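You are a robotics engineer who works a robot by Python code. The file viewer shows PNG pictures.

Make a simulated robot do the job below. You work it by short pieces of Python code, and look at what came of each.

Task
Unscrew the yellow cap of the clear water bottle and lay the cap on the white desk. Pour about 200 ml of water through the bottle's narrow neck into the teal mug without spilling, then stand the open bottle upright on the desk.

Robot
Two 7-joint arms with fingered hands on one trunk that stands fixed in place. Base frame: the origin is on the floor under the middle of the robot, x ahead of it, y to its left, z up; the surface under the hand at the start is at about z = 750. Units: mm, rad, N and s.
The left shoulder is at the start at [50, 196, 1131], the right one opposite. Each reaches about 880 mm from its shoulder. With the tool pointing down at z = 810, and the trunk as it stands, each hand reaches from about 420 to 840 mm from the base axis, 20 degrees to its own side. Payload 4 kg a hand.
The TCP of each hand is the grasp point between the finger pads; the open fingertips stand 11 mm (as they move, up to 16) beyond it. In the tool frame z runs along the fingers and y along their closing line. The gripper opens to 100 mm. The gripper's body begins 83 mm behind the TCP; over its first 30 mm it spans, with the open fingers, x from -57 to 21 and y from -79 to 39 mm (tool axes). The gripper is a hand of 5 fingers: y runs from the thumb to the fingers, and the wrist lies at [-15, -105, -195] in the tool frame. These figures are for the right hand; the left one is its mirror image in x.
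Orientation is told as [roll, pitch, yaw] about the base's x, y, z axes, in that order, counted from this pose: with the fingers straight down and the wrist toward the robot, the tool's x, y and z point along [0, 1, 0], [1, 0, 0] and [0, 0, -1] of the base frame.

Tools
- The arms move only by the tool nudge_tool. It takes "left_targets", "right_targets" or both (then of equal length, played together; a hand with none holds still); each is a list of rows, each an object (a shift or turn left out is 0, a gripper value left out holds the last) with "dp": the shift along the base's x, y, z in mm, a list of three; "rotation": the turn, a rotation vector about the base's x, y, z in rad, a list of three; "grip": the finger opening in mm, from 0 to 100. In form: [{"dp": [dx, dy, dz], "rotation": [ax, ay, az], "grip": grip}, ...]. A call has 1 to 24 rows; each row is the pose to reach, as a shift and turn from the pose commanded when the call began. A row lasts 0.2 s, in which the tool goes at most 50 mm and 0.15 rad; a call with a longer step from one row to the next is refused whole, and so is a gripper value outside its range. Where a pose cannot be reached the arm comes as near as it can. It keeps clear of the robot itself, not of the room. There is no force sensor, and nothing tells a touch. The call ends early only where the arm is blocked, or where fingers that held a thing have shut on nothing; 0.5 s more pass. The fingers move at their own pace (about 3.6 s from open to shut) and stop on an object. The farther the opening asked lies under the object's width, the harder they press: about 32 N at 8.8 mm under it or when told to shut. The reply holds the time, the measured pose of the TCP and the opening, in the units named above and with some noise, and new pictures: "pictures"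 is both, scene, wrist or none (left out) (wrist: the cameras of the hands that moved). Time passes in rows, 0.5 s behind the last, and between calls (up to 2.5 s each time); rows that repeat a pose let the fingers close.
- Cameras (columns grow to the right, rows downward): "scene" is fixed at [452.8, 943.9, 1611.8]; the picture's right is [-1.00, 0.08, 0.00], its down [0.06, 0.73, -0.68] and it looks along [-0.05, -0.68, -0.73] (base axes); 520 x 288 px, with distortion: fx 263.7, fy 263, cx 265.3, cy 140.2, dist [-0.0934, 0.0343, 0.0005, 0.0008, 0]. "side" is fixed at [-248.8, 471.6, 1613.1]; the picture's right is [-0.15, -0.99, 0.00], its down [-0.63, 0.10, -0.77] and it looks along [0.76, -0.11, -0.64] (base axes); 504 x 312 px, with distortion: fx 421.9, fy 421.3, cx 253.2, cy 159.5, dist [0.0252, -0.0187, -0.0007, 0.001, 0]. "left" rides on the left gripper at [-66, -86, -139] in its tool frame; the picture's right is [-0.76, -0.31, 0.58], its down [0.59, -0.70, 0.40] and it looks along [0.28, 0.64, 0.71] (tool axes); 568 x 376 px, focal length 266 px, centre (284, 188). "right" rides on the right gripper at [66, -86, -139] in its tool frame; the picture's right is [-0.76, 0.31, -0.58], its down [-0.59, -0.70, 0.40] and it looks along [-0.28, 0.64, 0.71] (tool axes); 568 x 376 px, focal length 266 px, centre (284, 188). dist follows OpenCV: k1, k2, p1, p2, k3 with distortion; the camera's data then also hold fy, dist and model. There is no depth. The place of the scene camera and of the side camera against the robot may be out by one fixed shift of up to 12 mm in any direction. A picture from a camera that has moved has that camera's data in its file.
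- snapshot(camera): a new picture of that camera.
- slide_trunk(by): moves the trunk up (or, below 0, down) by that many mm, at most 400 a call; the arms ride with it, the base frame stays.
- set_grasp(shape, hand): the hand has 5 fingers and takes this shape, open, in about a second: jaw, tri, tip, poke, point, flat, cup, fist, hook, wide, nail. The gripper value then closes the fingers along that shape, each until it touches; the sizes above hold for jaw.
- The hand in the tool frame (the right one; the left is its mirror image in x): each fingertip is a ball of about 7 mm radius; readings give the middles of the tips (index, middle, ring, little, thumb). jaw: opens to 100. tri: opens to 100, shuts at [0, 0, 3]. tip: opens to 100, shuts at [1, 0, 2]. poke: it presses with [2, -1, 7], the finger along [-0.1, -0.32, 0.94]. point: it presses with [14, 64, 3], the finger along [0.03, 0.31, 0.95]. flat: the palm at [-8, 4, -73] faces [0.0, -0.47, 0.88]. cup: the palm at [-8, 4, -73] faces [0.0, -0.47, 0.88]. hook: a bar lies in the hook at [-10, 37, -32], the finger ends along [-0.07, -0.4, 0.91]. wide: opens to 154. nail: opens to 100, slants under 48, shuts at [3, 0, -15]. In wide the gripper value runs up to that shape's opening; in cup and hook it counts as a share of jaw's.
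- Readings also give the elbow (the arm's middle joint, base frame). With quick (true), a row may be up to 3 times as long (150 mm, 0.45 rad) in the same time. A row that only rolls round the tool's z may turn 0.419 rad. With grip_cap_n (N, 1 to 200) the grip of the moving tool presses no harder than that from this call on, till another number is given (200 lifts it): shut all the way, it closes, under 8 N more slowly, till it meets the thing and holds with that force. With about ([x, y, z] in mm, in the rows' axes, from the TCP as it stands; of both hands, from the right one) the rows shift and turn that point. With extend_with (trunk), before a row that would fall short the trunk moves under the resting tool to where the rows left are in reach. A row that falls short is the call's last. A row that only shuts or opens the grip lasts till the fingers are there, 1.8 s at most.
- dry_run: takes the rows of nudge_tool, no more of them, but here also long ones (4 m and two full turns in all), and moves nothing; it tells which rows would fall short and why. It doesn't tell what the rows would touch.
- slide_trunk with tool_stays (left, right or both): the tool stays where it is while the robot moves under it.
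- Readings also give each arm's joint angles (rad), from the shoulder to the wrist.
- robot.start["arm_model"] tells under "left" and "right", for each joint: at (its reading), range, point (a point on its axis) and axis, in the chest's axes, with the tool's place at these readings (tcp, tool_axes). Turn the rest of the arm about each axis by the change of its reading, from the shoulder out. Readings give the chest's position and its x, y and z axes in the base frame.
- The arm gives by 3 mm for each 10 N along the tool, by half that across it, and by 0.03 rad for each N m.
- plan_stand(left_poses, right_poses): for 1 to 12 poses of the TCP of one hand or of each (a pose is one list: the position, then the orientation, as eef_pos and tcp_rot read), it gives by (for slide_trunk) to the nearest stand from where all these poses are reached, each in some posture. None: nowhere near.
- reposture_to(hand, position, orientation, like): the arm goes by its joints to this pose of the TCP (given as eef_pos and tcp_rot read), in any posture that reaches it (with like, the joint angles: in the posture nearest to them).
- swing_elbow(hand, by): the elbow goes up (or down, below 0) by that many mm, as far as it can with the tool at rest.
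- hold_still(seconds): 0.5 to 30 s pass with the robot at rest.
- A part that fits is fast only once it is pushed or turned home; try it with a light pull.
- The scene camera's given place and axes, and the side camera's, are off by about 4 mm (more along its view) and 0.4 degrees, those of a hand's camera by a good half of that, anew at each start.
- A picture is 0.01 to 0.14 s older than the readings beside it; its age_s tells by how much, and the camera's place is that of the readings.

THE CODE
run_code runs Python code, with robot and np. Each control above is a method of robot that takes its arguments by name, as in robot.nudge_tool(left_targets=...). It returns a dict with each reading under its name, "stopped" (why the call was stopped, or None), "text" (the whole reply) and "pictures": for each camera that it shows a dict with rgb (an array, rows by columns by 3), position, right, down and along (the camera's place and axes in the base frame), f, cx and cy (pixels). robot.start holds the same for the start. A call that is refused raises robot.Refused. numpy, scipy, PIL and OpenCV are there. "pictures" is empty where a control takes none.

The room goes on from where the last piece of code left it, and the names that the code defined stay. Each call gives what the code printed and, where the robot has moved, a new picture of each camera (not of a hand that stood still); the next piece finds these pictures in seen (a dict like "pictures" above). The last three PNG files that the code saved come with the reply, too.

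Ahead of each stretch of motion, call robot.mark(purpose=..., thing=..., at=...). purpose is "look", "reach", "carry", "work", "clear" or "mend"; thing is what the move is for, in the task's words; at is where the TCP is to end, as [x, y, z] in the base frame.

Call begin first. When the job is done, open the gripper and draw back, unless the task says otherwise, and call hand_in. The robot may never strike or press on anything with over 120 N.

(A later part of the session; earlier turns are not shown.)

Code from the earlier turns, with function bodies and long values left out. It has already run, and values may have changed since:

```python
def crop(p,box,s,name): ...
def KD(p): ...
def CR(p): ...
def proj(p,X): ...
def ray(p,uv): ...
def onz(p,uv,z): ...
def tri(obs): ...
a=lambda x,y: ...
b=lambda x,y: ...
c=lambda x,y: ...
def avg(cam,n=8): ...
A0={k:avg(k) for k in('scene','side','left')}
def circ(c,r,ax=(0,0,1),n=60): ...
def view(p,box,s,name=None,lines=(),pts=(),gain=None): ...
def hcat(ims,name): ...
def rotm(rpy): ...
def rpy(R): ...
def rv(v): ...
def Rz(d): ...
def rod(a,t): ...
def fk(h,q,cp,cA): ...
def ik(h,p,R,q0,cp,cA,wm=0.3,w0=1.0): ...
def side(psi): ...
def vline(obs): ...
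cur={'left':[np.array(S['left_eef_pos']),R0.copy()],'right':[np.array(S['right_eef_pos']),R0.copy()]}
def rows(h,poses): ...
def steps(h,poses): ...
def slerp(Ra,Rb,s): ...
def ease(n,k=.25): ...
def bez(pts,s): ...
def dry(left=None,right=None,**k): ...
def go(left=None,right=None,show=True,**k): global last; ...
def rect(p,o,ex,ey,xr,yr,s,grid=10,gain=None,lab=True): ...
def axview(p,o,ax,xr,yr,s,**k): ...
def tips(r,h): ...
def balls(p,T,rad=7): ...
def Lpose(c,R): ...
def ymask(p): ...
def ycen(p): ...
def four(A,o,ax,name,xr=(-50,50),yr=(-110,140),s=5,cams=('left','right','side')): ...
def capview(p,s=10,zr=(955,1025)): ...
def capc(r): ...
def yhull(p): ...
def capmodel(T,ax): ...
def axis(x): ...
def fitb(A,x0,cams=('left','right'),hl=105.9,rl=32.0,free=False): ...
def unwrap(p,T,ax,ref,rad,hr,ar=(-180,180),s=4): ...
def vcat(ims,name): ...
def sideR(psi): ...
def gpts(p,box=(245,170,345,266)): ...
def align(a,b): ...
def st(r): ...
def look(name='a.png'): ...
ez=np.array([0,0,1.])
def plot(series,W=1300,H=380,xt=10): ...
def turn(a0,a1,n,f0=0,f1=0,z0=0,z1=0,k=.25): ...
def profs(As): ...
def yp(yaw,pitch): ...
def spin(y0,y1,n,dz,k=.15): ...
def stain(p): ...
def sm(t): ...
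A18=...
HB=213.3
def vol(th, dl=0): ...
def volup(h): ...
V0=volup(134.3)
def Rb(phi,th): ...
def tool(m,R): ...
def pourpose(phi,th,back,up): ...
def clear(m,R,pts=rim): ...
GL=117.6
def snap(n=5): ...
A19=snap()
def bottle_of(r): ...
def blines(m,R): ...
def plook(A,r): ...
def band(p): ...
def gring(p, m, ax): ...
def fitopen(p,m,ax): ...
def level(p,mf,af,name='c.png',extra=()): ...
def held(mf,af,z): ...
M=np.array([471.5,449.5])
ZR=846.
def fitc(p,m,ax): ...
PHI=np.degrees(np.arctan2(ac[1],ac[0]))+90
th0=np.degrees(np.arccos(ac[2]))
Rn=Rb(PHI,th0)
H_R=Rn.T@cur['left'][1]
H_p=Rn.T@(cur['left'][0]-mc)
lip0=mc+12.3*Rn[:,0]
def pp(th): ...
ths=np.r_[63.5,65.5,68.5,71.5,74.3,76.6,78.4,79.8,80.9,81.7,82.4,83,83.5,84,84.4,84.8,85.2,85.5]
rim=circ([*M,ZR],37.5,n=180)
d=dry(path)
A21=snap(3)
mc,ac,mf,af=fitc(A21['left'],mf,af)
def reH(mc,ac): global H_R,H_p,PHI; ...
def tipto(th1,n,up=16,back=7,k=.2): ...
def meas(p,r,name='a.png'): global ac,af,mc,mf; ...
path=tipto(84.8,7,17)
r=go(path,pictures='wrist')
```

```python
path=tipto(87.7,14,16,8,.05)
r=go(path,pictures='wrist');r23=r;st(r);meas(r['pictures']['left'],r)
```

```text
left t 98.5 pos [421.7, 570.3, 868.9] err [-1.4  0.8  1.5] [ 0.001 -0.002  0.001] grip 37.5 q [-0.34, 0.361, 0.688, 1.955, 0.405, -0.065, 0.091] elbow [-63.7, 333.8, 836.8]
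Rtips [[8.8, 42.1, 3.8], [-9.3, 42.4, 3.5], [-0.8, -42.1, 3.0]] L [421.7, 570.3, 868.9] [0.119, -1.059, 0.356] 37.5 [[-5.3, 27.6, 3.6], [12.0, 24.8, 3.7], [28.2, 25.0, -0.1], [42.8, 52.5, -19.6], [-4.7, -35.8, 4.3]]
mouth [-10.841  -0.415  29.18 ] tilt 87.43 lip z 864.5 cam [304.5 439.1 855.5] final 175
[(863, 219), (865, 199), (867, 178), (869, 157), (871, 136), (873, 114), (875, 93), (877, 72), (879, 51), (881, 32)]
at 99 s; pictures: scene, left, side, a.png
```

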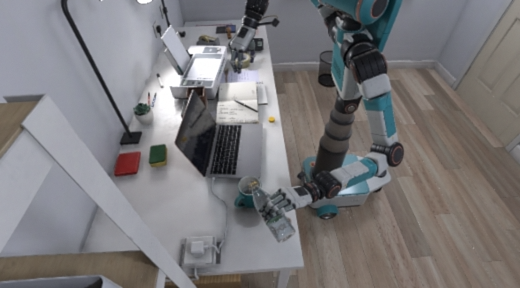

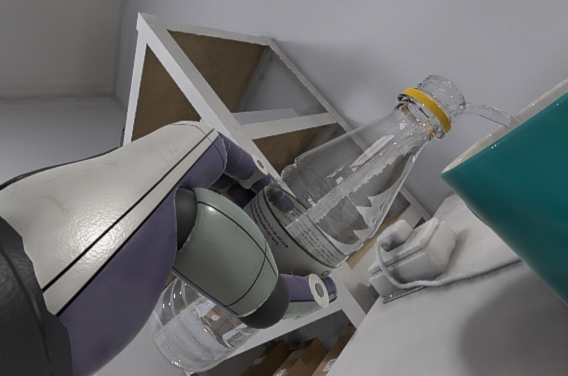

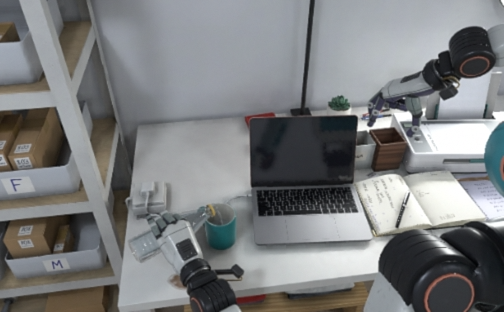

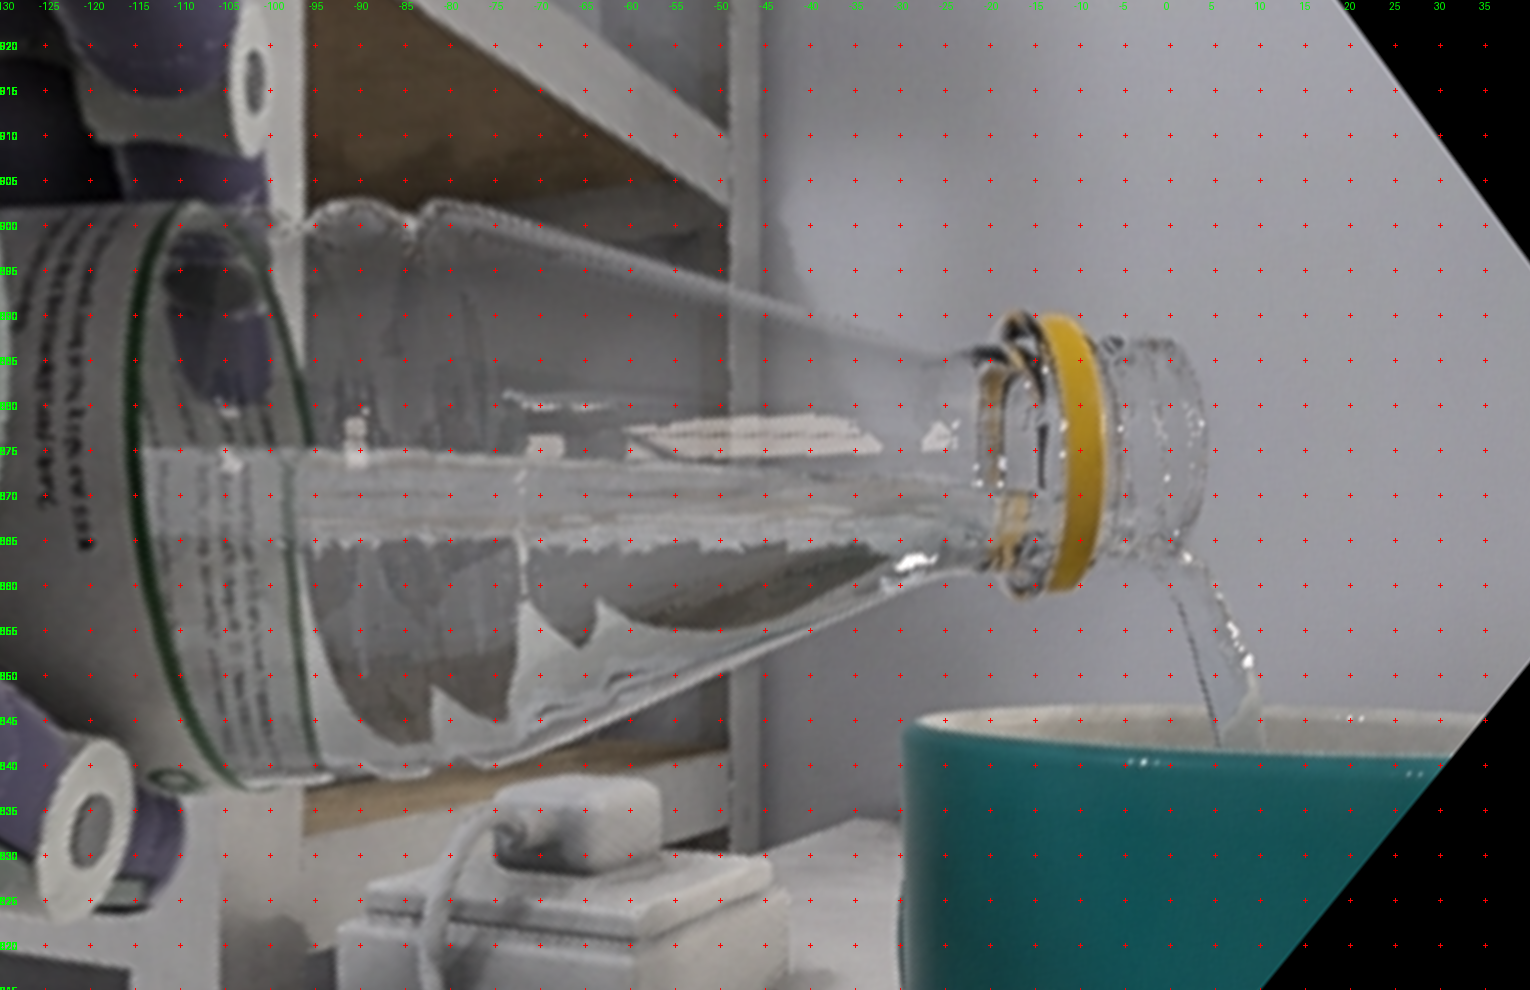

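```python
S23=dict(seen)
def mugtop(p,s=8,**k): return rect(p,[*M,ZR],[0,-1,0],[1,0,0],(-50,50),(-50,50),s,**k)
hcat([mugtop(A18['side'],6,gain=(30,180)),mugtop(S23['side'],6,gain=(30,180)),mugtop(S23['scene'],6,gain=(30,180))],'a.png')
hcat([mugtop(A0['left'],9,gain=(10,110),grid=5),mugtop(A0['left'],9,grid=5)],'b.png')
hcat([axview(A19['left'],[*M,0],ez,(-45,20),(740,860),9,grid=5),axview(A18['right'],[473,452,0],ez,(-45,45),(700,890),6)],'c.png')
print(A18['right']['position'])
```

```text
[ 364.5   36.1 1207.6]
at 99 s; pictures: a.png, b.png, c.png
```

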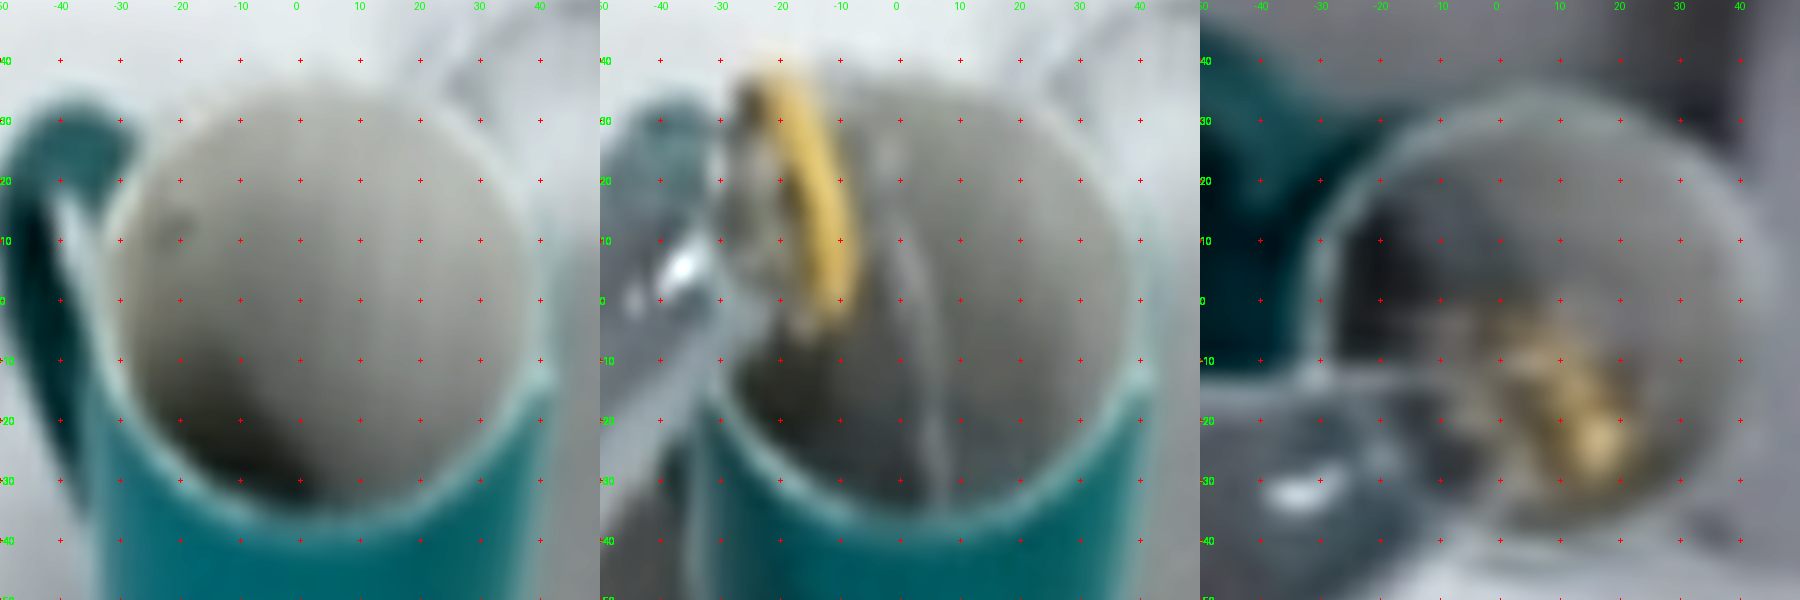

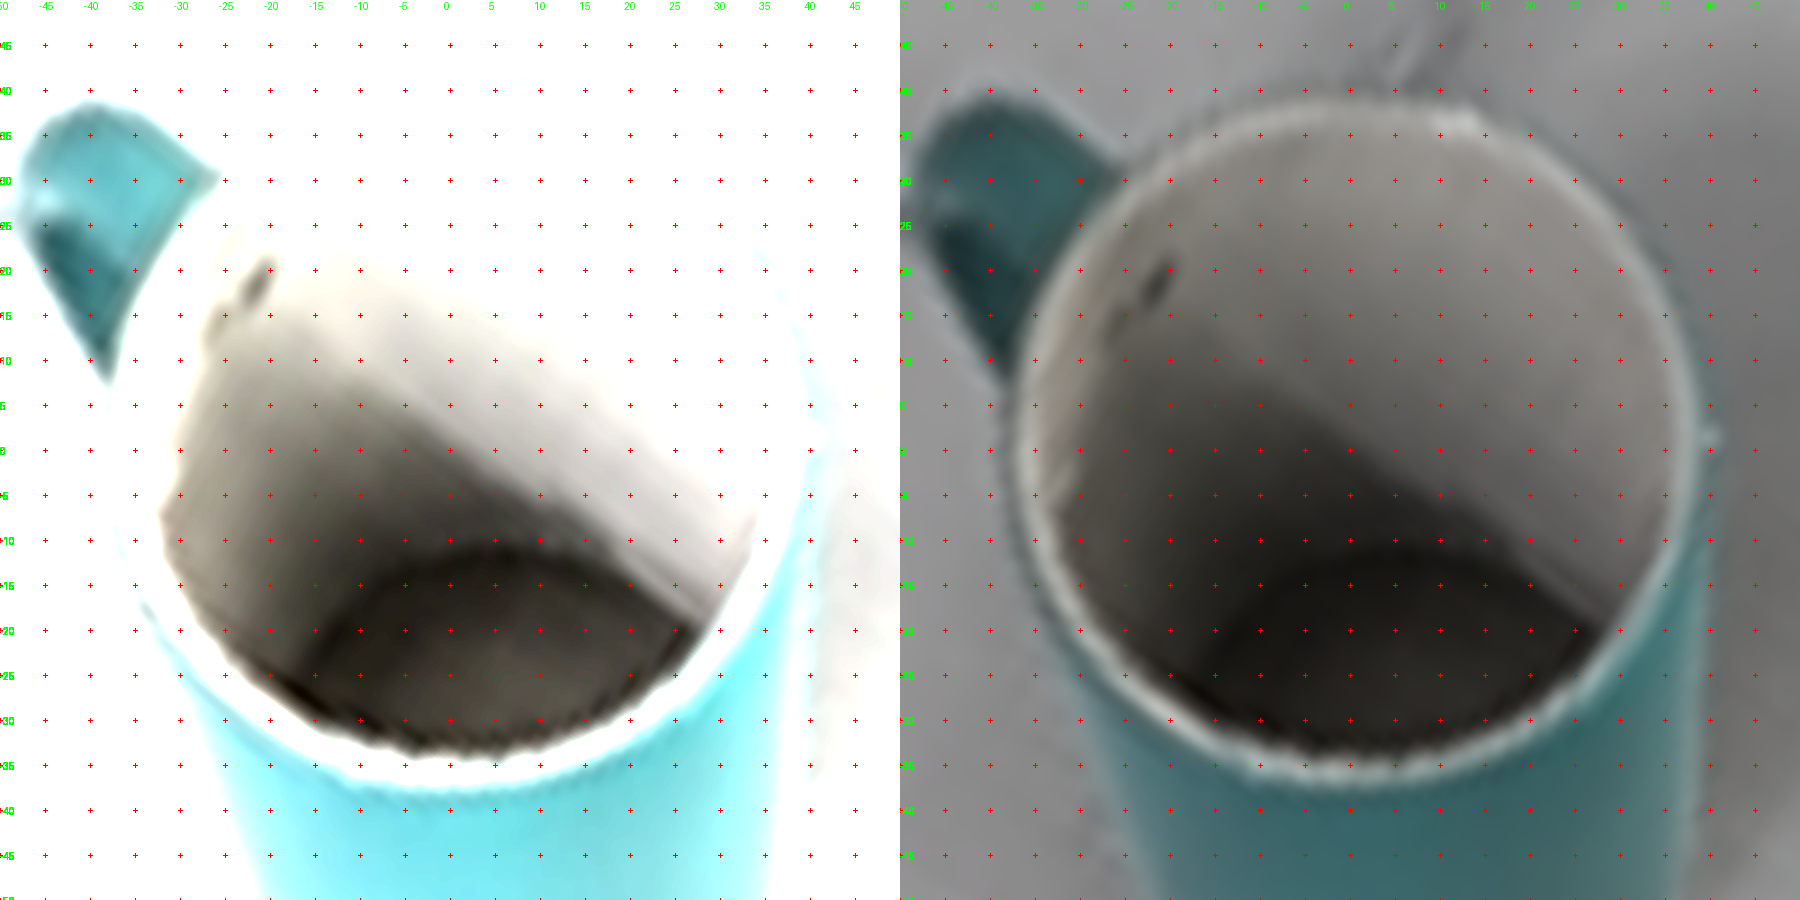

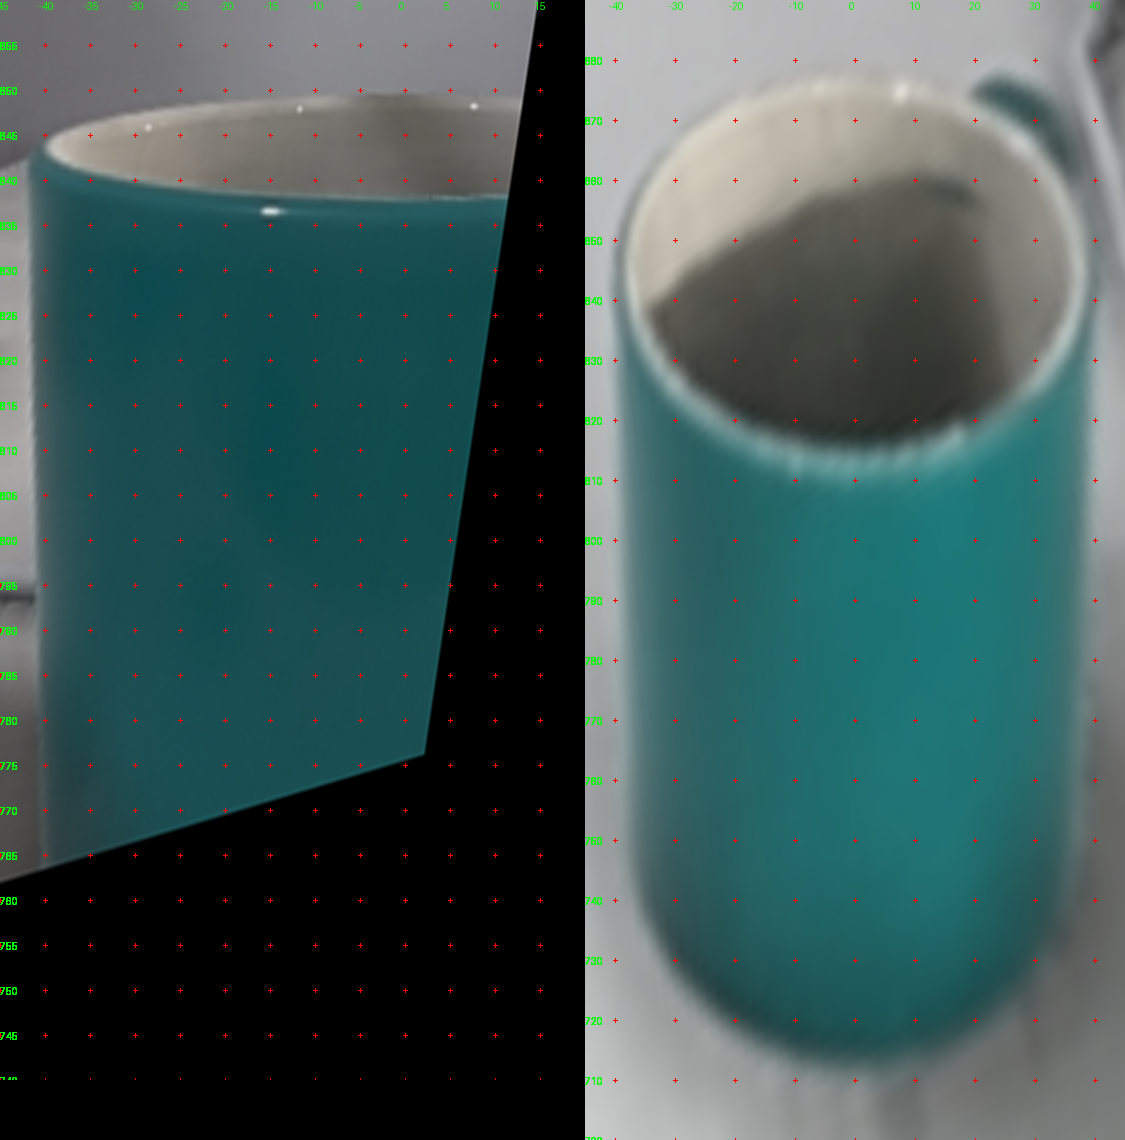

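```python
path=tipto(89.1,10,15.5,7,.1)
r=go(path,pictures='wrist');r24=r;st(r);meas(r['pictures']['left'],r)
```

```text
left t 104.4 pos [423.0, 566.4, 871.3] err [-1.9 -0.1  1.8] [-0.001 -0.    -0.002] grip 37.5 q [-0.335, 0.358, 0.684, 1.967, 0.386, -0.079, 0.075] elbow [-60.2, 334.0, 835.1]
Rtips [[8.8, 42.1, 3.8], [-9.3, 42.4, 3.5], [-0.8, -42.1, 3.0]] L [423.0, 566.4, 871.3] [0.175, -1.054, 0.304] 37.5 [[-5.3, 27.6, 3.6], [12.0, 24.8, 3.7], [28.2, 25.0, -0.1], [42.8, 52.5, -19.6], [-4.7, -35.8, 4.3]]
mouth [-5.383 -0.145 28.184] tilt 89.12 lip z 863.5 cam [306.7 434.9 856.2] final 213
[(862, 255), (864, 236), (866, 216), (868, 195), (870, 174), (872, 152), (874, 131), (876, 109), (878, 88), (880, 67)]
at 105 s; pictures: scene, left, side, a.png
```

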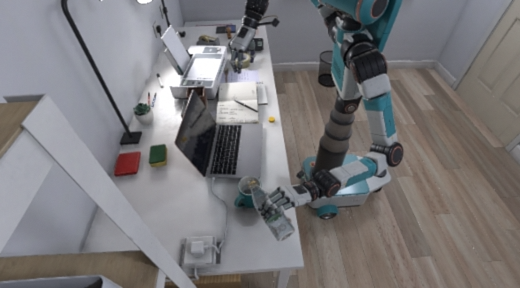

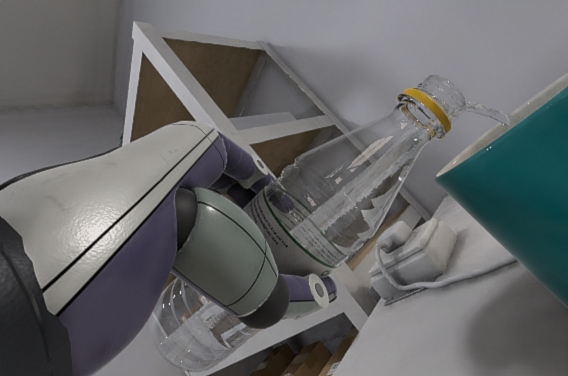

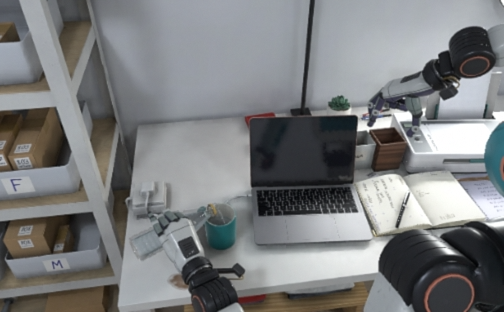

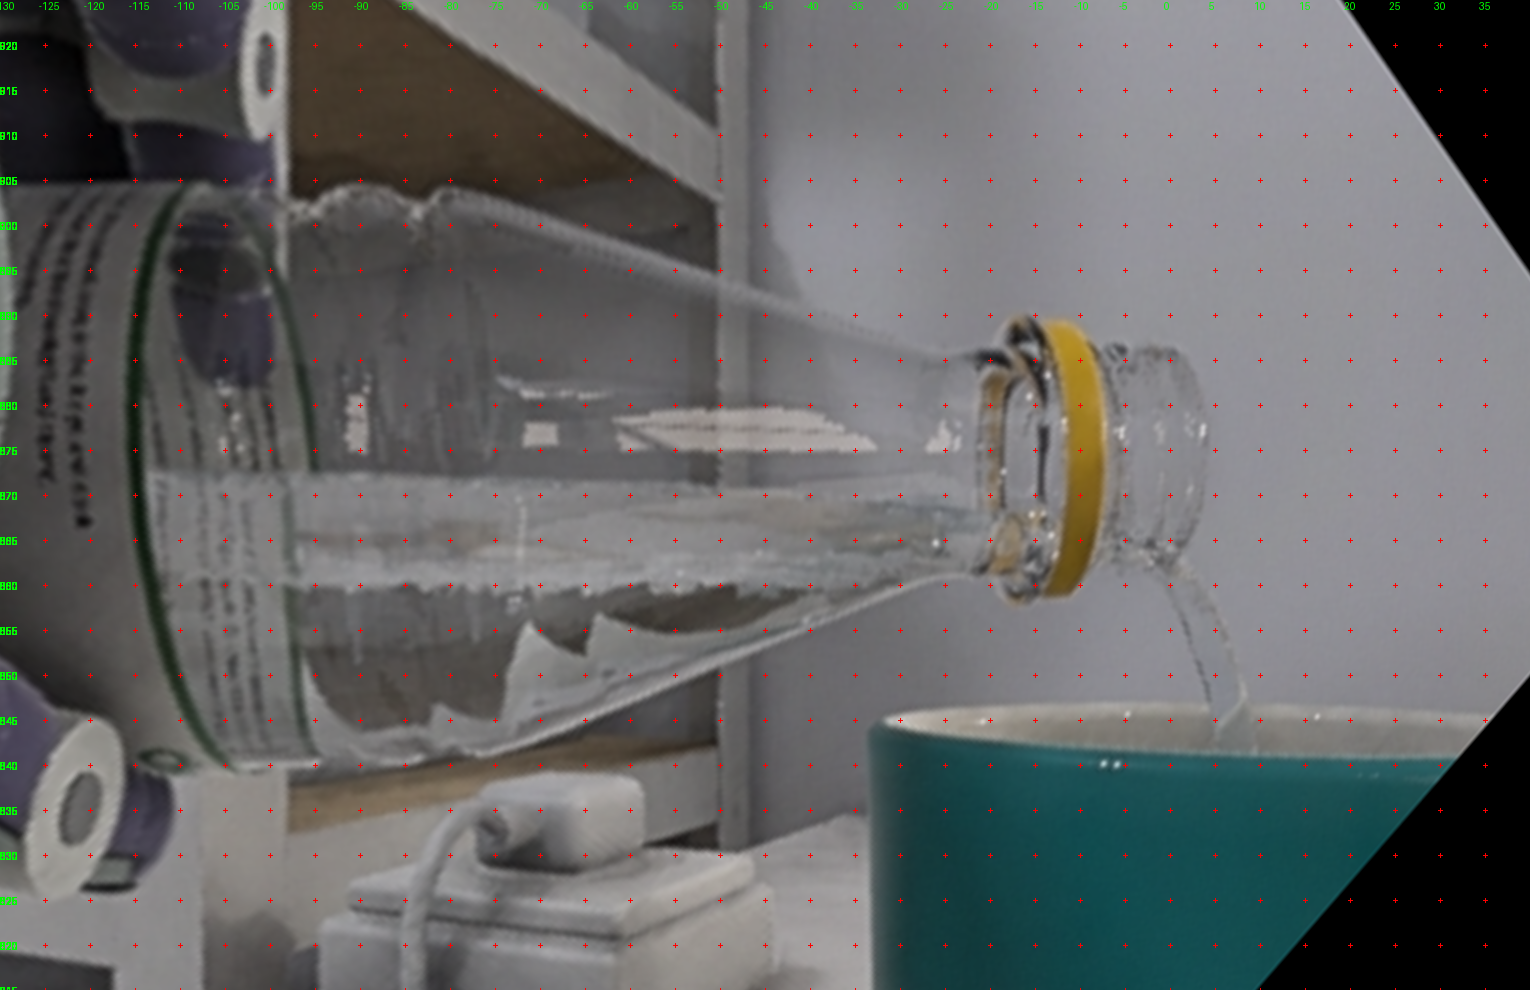

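```python
th0,lip0=reH(mc,ac);off=lip0-(pp(th0)[0]+12.3*pp(th0)[1][:,0])
path=[]
for s in ease(10,.25):
    m,R=pp(th0+(66-th0)*s);path.append(tool(m+off,R))
r=go(path,pictures='wrist');r25=r;st(r);meas(r['pictures']['left'],r)
A25=snap(6)
print([(z,round(V0-held(mc,ac,z))) for z in range(826,850,2)])
hcat([mugtop(A25[k],6,gain=(30,180)) for k in('right','side','scene')],'b.png')
view(A25['right'],(20,0,240,130),6,'c.png');
```

```text
left t 110.9 pos [425.4, 562.8, 844.3] err [-1.4  0.2  1.6] [-0.002  0.003 -0.003] grip 37.0 q [-0.293, 0.295, 0.674, 1.894, 0.552, -0.037, 0.241] elbow [-51.9, 315.2, 826.5]
Rtips [[8.8, 42.1, 3.8], [-9.3, 42.4, 3.5], [-0.8, -42.1, 3.0]] L [425.4, 562.8, 844.3] [-0.584, -0.971, 0.956] 37.0 [[-5.9, 27.8, 2.5], [12.0, 24.8, 3.7], [27.1, 24.6, 1.2], [42.8, 52.5, -19.6], [-5.5, -35.5, 3.4]]
mouth [-12.189   0.574  49.382] tilt 65.42 lip z 884.7 cam [309.  432.  857.9] final -75
[(883, -62), (885, -67), (887, -72), (889, -76), (891, -79), (893, -81), (895, -82), (897, -83), (899, -84), (901, -84)]
[(826, 251), (828, 238), (830, 225), (832, 212), (834, 198), (836, 184), (838, 171), (840, 157), (842, 143), (844, 130), (846, 117), (848, 104)]
at 111 s; pictures: scene, left, side, a.png, b.png, c.png
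```

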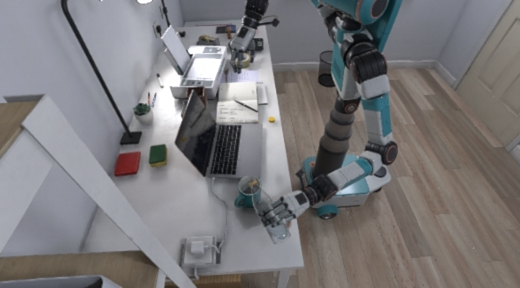

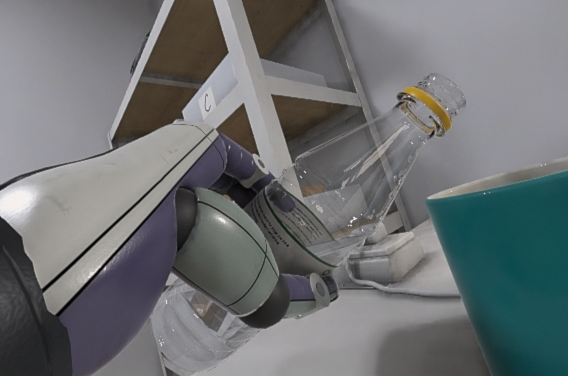

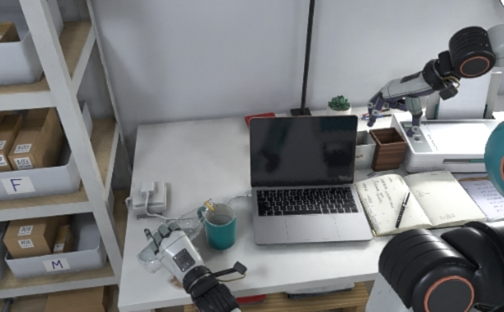

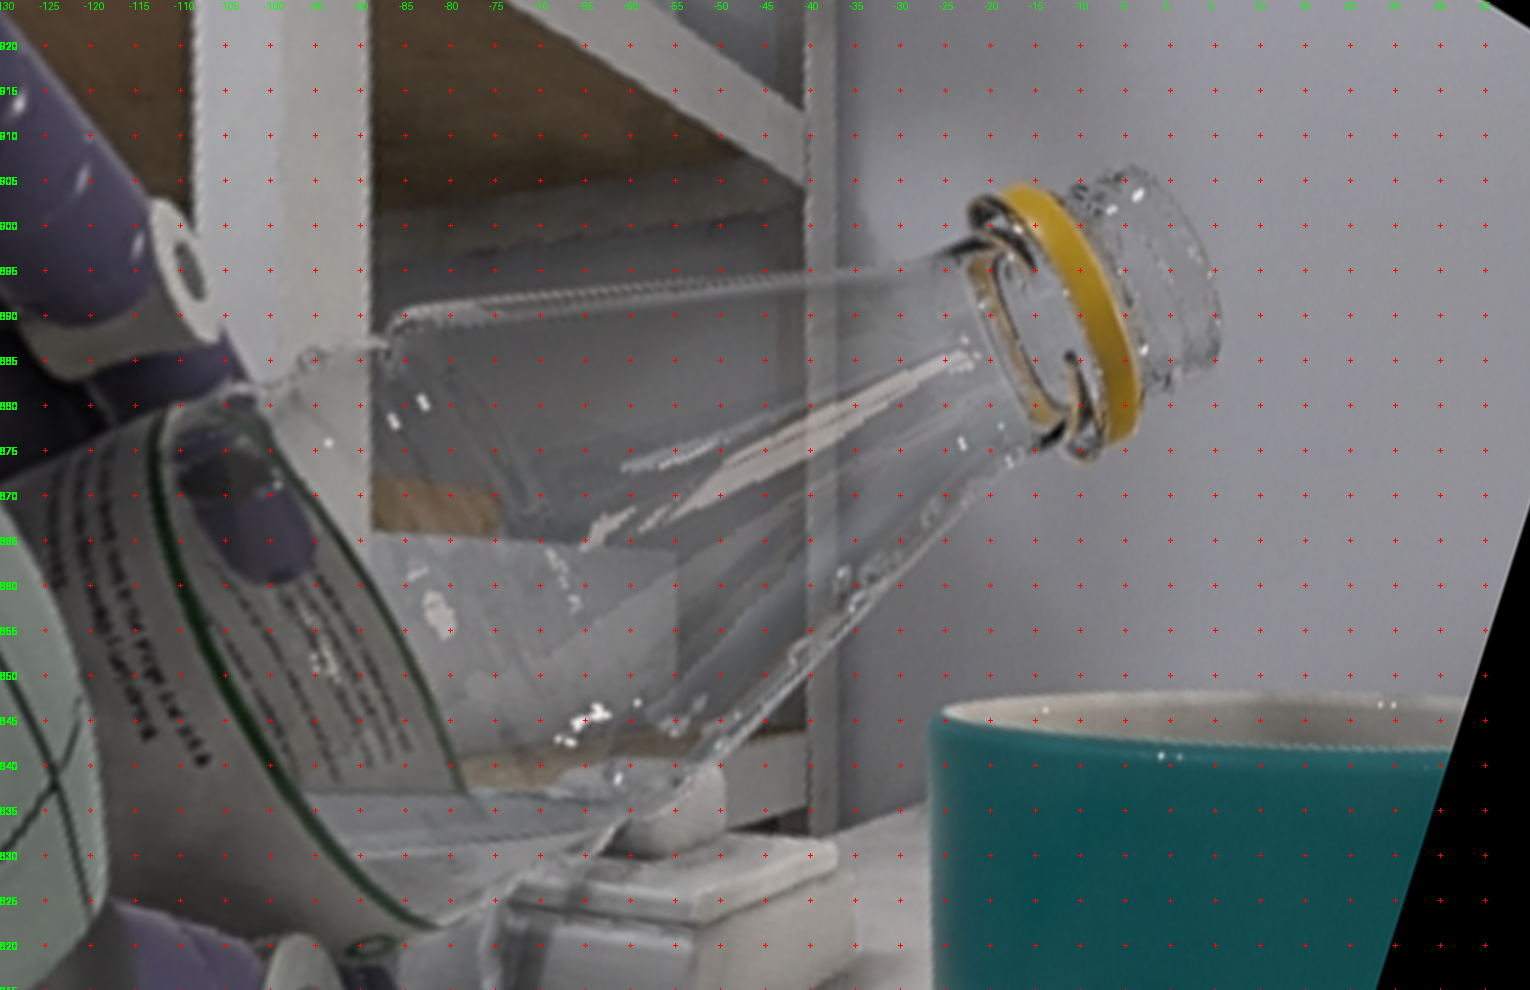

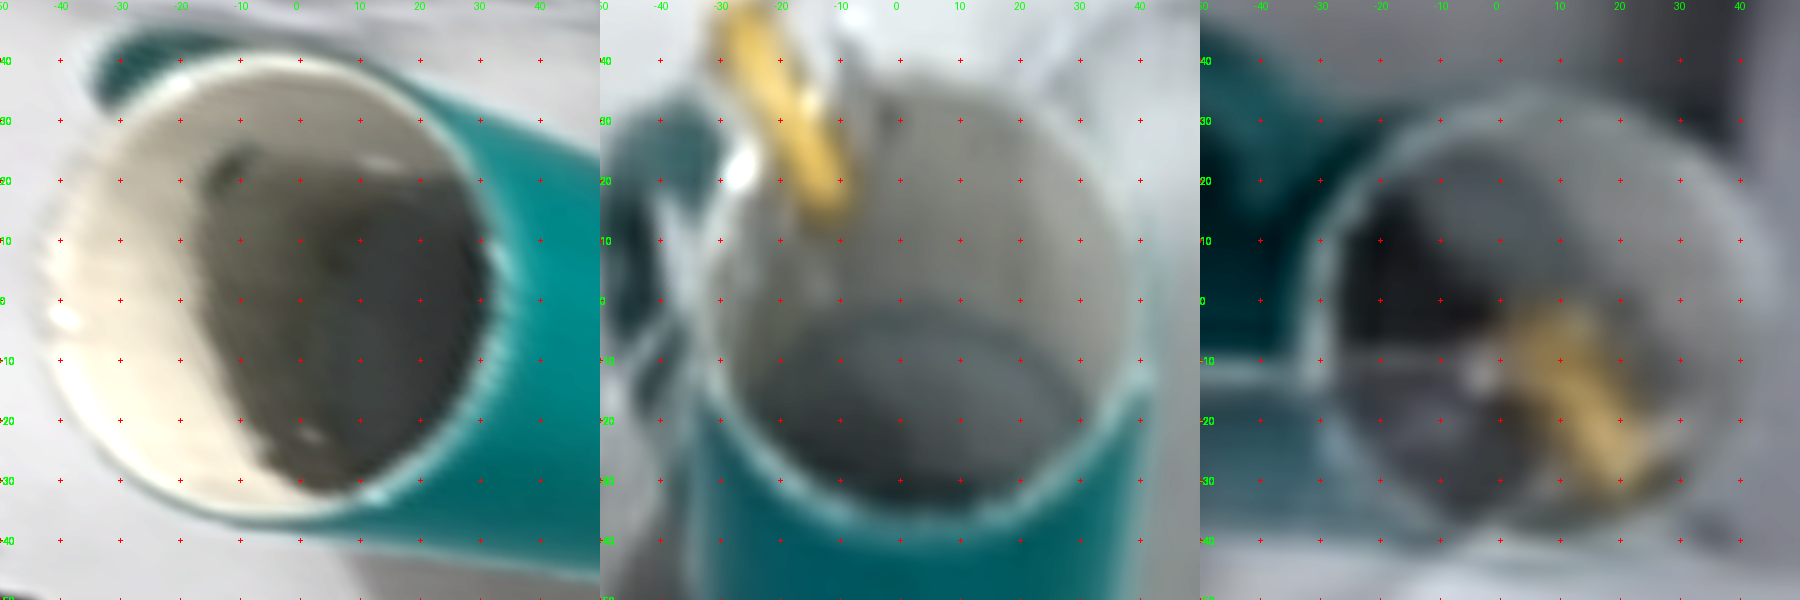

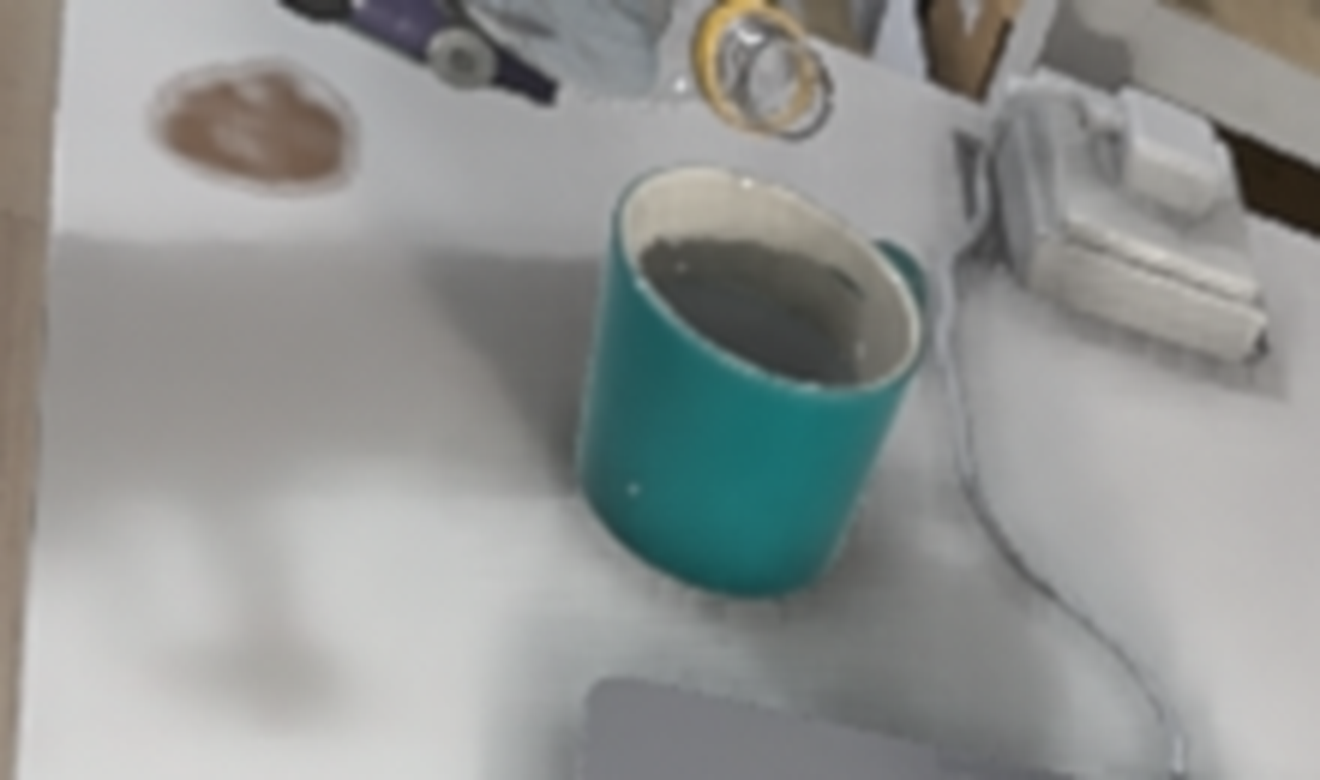

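```python
mc,ac,mf,af=fitc(A25['left'],mf,af);th0,lip0=reH(mc,ac);g0=mc-GL*ac;E=np.array([410,635.]);g1=np.array([*E,963.3-GL+9]);print(g0,th0,PHI,H_p)
n=16;path=[];rim=circ([*M,ZR],39,n=180)
for i,s in enumerate(ease(n,.3)):
    th=th0*(1-sm((i+1)/15));R=Rb(PHI+(33-PHI)*s,th);g=bez([g0,g0+[0,10,35],g1+[0,0,35],g1],s);m=g+GL*R[:,2];path.append(tool(m,R))
    print(g.round(),round(th),clear(m,R,rim).round(),round(m[2]-HB*R[2,2]-31*np.sin(np.radians(th))),(path[-1][0]+path[-1][1]@[15,-105,-195]).round())
print(steps('left',path));d=dry(path)
if 'every row is in reach' in d['text']:
    robot.mark(purpose='carry',thing='open bottle',at=(path[-1][0]-[0,0,9]).round().tolist())
    r=go(path);r26=r;st(r);A26=snap(4)
    m,R=bottle_of(r);mc,ac,mf,af=fitc(A26['left'],m,R[:,2]);print(mc,ac)
    four(A26,[*E,0],ez,'a.png',yr=(715,990),cams=('left','side','scene'))
```

```text
[420.116 556.977 846.469] 65.42263262778829 25.953300595274968 [   2.537    8.487 -121.142]
[420. 557. 847.] 65 16.0 778 [221. 479. 843.]
[420. 558. 850.] 62 21.0 778 [222. 479. 845.]
[420. 561. 855.] 59 28.0 778 [222. 480. 849.]
[420. 565. 860.] 54 38.0 779 [223. 482. 853.]
[419. 572. 866.] 48 50.0 780 [223. 486. 858.]
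[418. 580. 871.] 42 64.0 780 [223. 492. 861.]
[416. 590. 875.] 36 77.0 779 [224. 498. 863.]
[415. 600. 877.] 29 90.0 778 [224. 505. 864.]
[414. 609. 877.] 23 101.0 777 [225. 511. 863.]
[412. 618. 876.] 17 111.0 775 [225. 516. 861.]
[411. 626. 872.] 11 118.0 772 [226. 520. 857.]
[411. 631. 868.] 7 122.0 769 [227. 523. 851.]
[410. 634. 863.] 3 124.0 765 [228. 523. 846.]
[410. 635. 858.] 1 125.0 762 [229. 522. 842.]
[410. 635. 856.] 0 125.0 760 [229. 522. 839.]
[410. 635. 855.] 0 125.0 759 [230. 522. 838.]
(np.float64(9.867590645310573), 0.11454189073329674)
every row is in reach
left fingertips at the last pose, as now bent (base frame): [[419.0, 665.0, 861.0], [419.0, 664.0, 843.0], [414.0, 665.0, 828.0], [392.0, 692.0, 816.0], [424.0, 601.0, 855.0]]
left t 114.3 pos [416.9, 638.1, 851.5] err [-1.6  0.6  0.3] [ 0.003 -0.003  0.001] grip 37.0 q [0.021, 0.138, 0.955, 1.744, 0.915, -0.304, 0.719] elbow [39.0, 271.5, 794.4]
Rtips [[8.8, 42.1, 3.8], [-9.3, 42.4, 3.5], [-0.8, -42.1, 3.0]] L [416.9, 638.1, 851.5] [-1.513, -0.098, 1.632] 37.0 [[-5.9, 27.8, 2.5], [12.0, 24.8, 3.7], [27.1, 24.6, 1.2], [42.8, 52.5, -19.6], [-5.5, -35.5, 3.4]]
[408.755 636.559 969.527] [-0.023  0.031  0.999]
left ex [ 0.633 -0.774  0.   ] [289.5 536.4 914.4]
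side ex [ 0.241 -0.971  0.   ] [-248.8  471.6 1613.1]
scene ex [-0.991  0.137  0.   ] [ 452.8  943.9 1611.8]
at 114 s; pictures: scene, left, side, a.png
```

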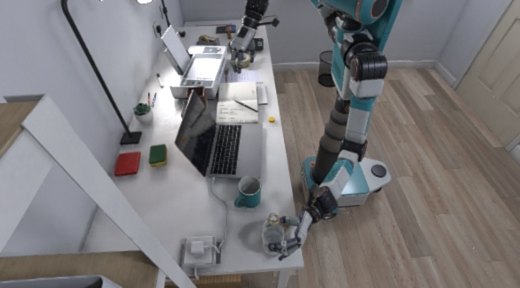

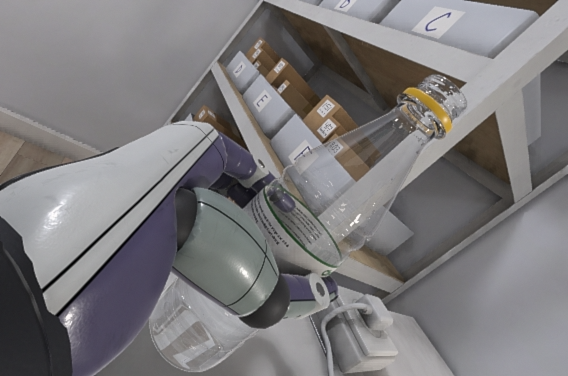

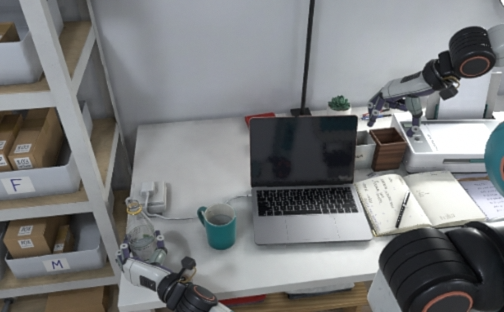

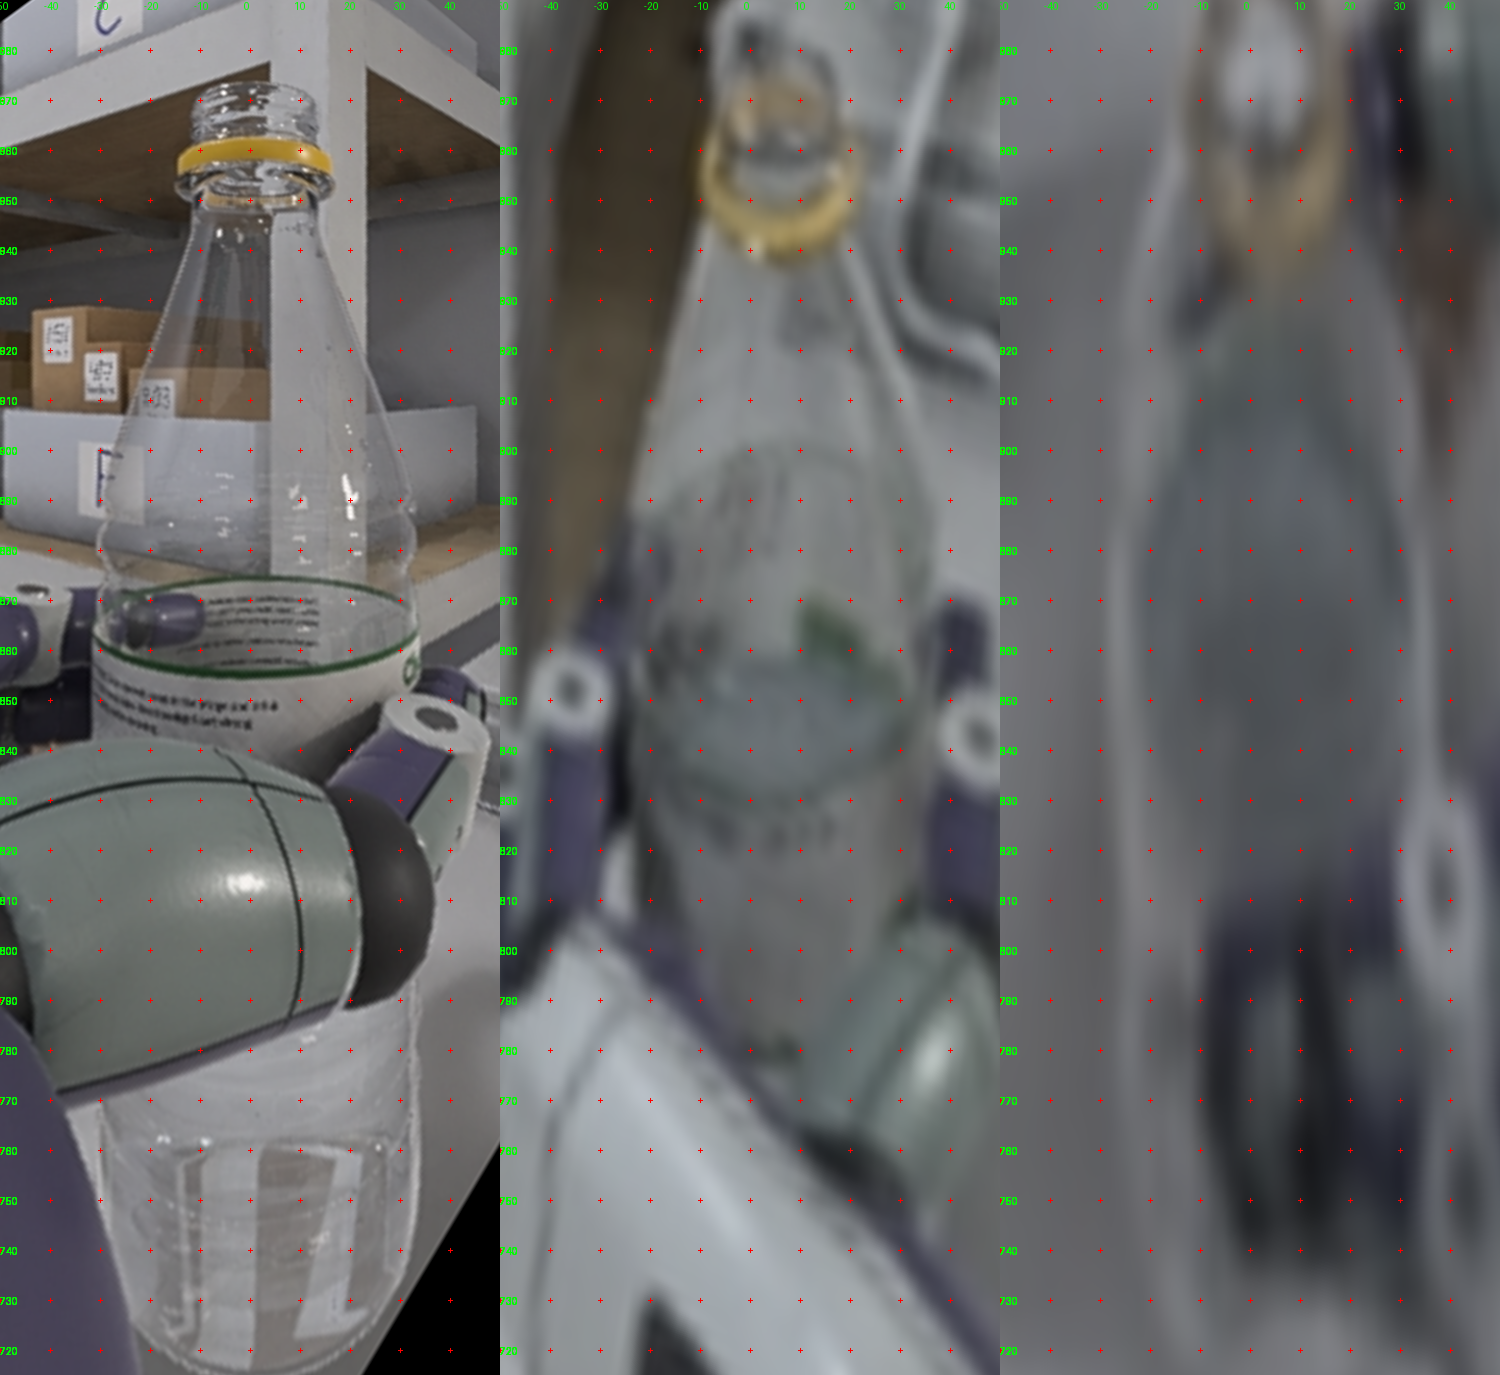

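```python
p0,Rc=cur['left'];p1=p0-[0,0,7.5]
robot.mark(purpose='carry',thing='open bottle',at=p1.round().tolist())
r=go([(p0+(p1-p0)*s,Rc) for s in ease(4,.3)])
robot.mark(purpose='clear',thing='open bottle',at=p1.round().tolist())
r=go([(p1,Rc,100)]);r27=r;st(r);A27=snap(3)
four(A27,[*E,0],ez,'a.png',yr=(715,990),cams=('left','side'))
hcat([view(A27['scene'],(240,195,320,275),10),view(A27['side'],(100,185,200,295),8)],'b.png')
```

```text
left t 115.4 pos [416.8, 636.4, 844.2] err [-1.7 -1.1  0.5] [ 0.004 -0.003  0.003] grip 37.0 q [0.005, 0.147, 0.935, 1.726, 0.939, -0.272, 0.707] elbow [37.7, 271.9, 794.2]
left t 117.6 pos [416.7, 636.3, 844.4] err [-1.8 -1.2  0.7] [ 0.004 -0.003  0.002] grip 98.5 q [0.005, 0.145, 0.937, 1.726, 0.937, -0.276, 0.709] elbow [37.7, 271.9, 794.2]
Rtips [[8.8, 42.1, 3.8], [-9.3, 42.4, 3.5], [-0.8, -42.1, 3.0]] L [416.7, 636.3, 844.4] [-1.513, -0.099, 1.633] 98.5 [[-6.3, 55.4, -0.2], [10.9, 56.1, 3.8], [27.4, 57.7, -0.3], [43.0, 53.0, -19.7], [-0.2, -57.7, 2.6]]
left ex [ 0.637 -0.771  0.   ] [289.7 535.6 908. ]
side ex [ 0.241 -0.971  0.   ] [-248.8  471.6 1613.1]
at 118 s; pictures: scene, left, side, a.png, b.png
```

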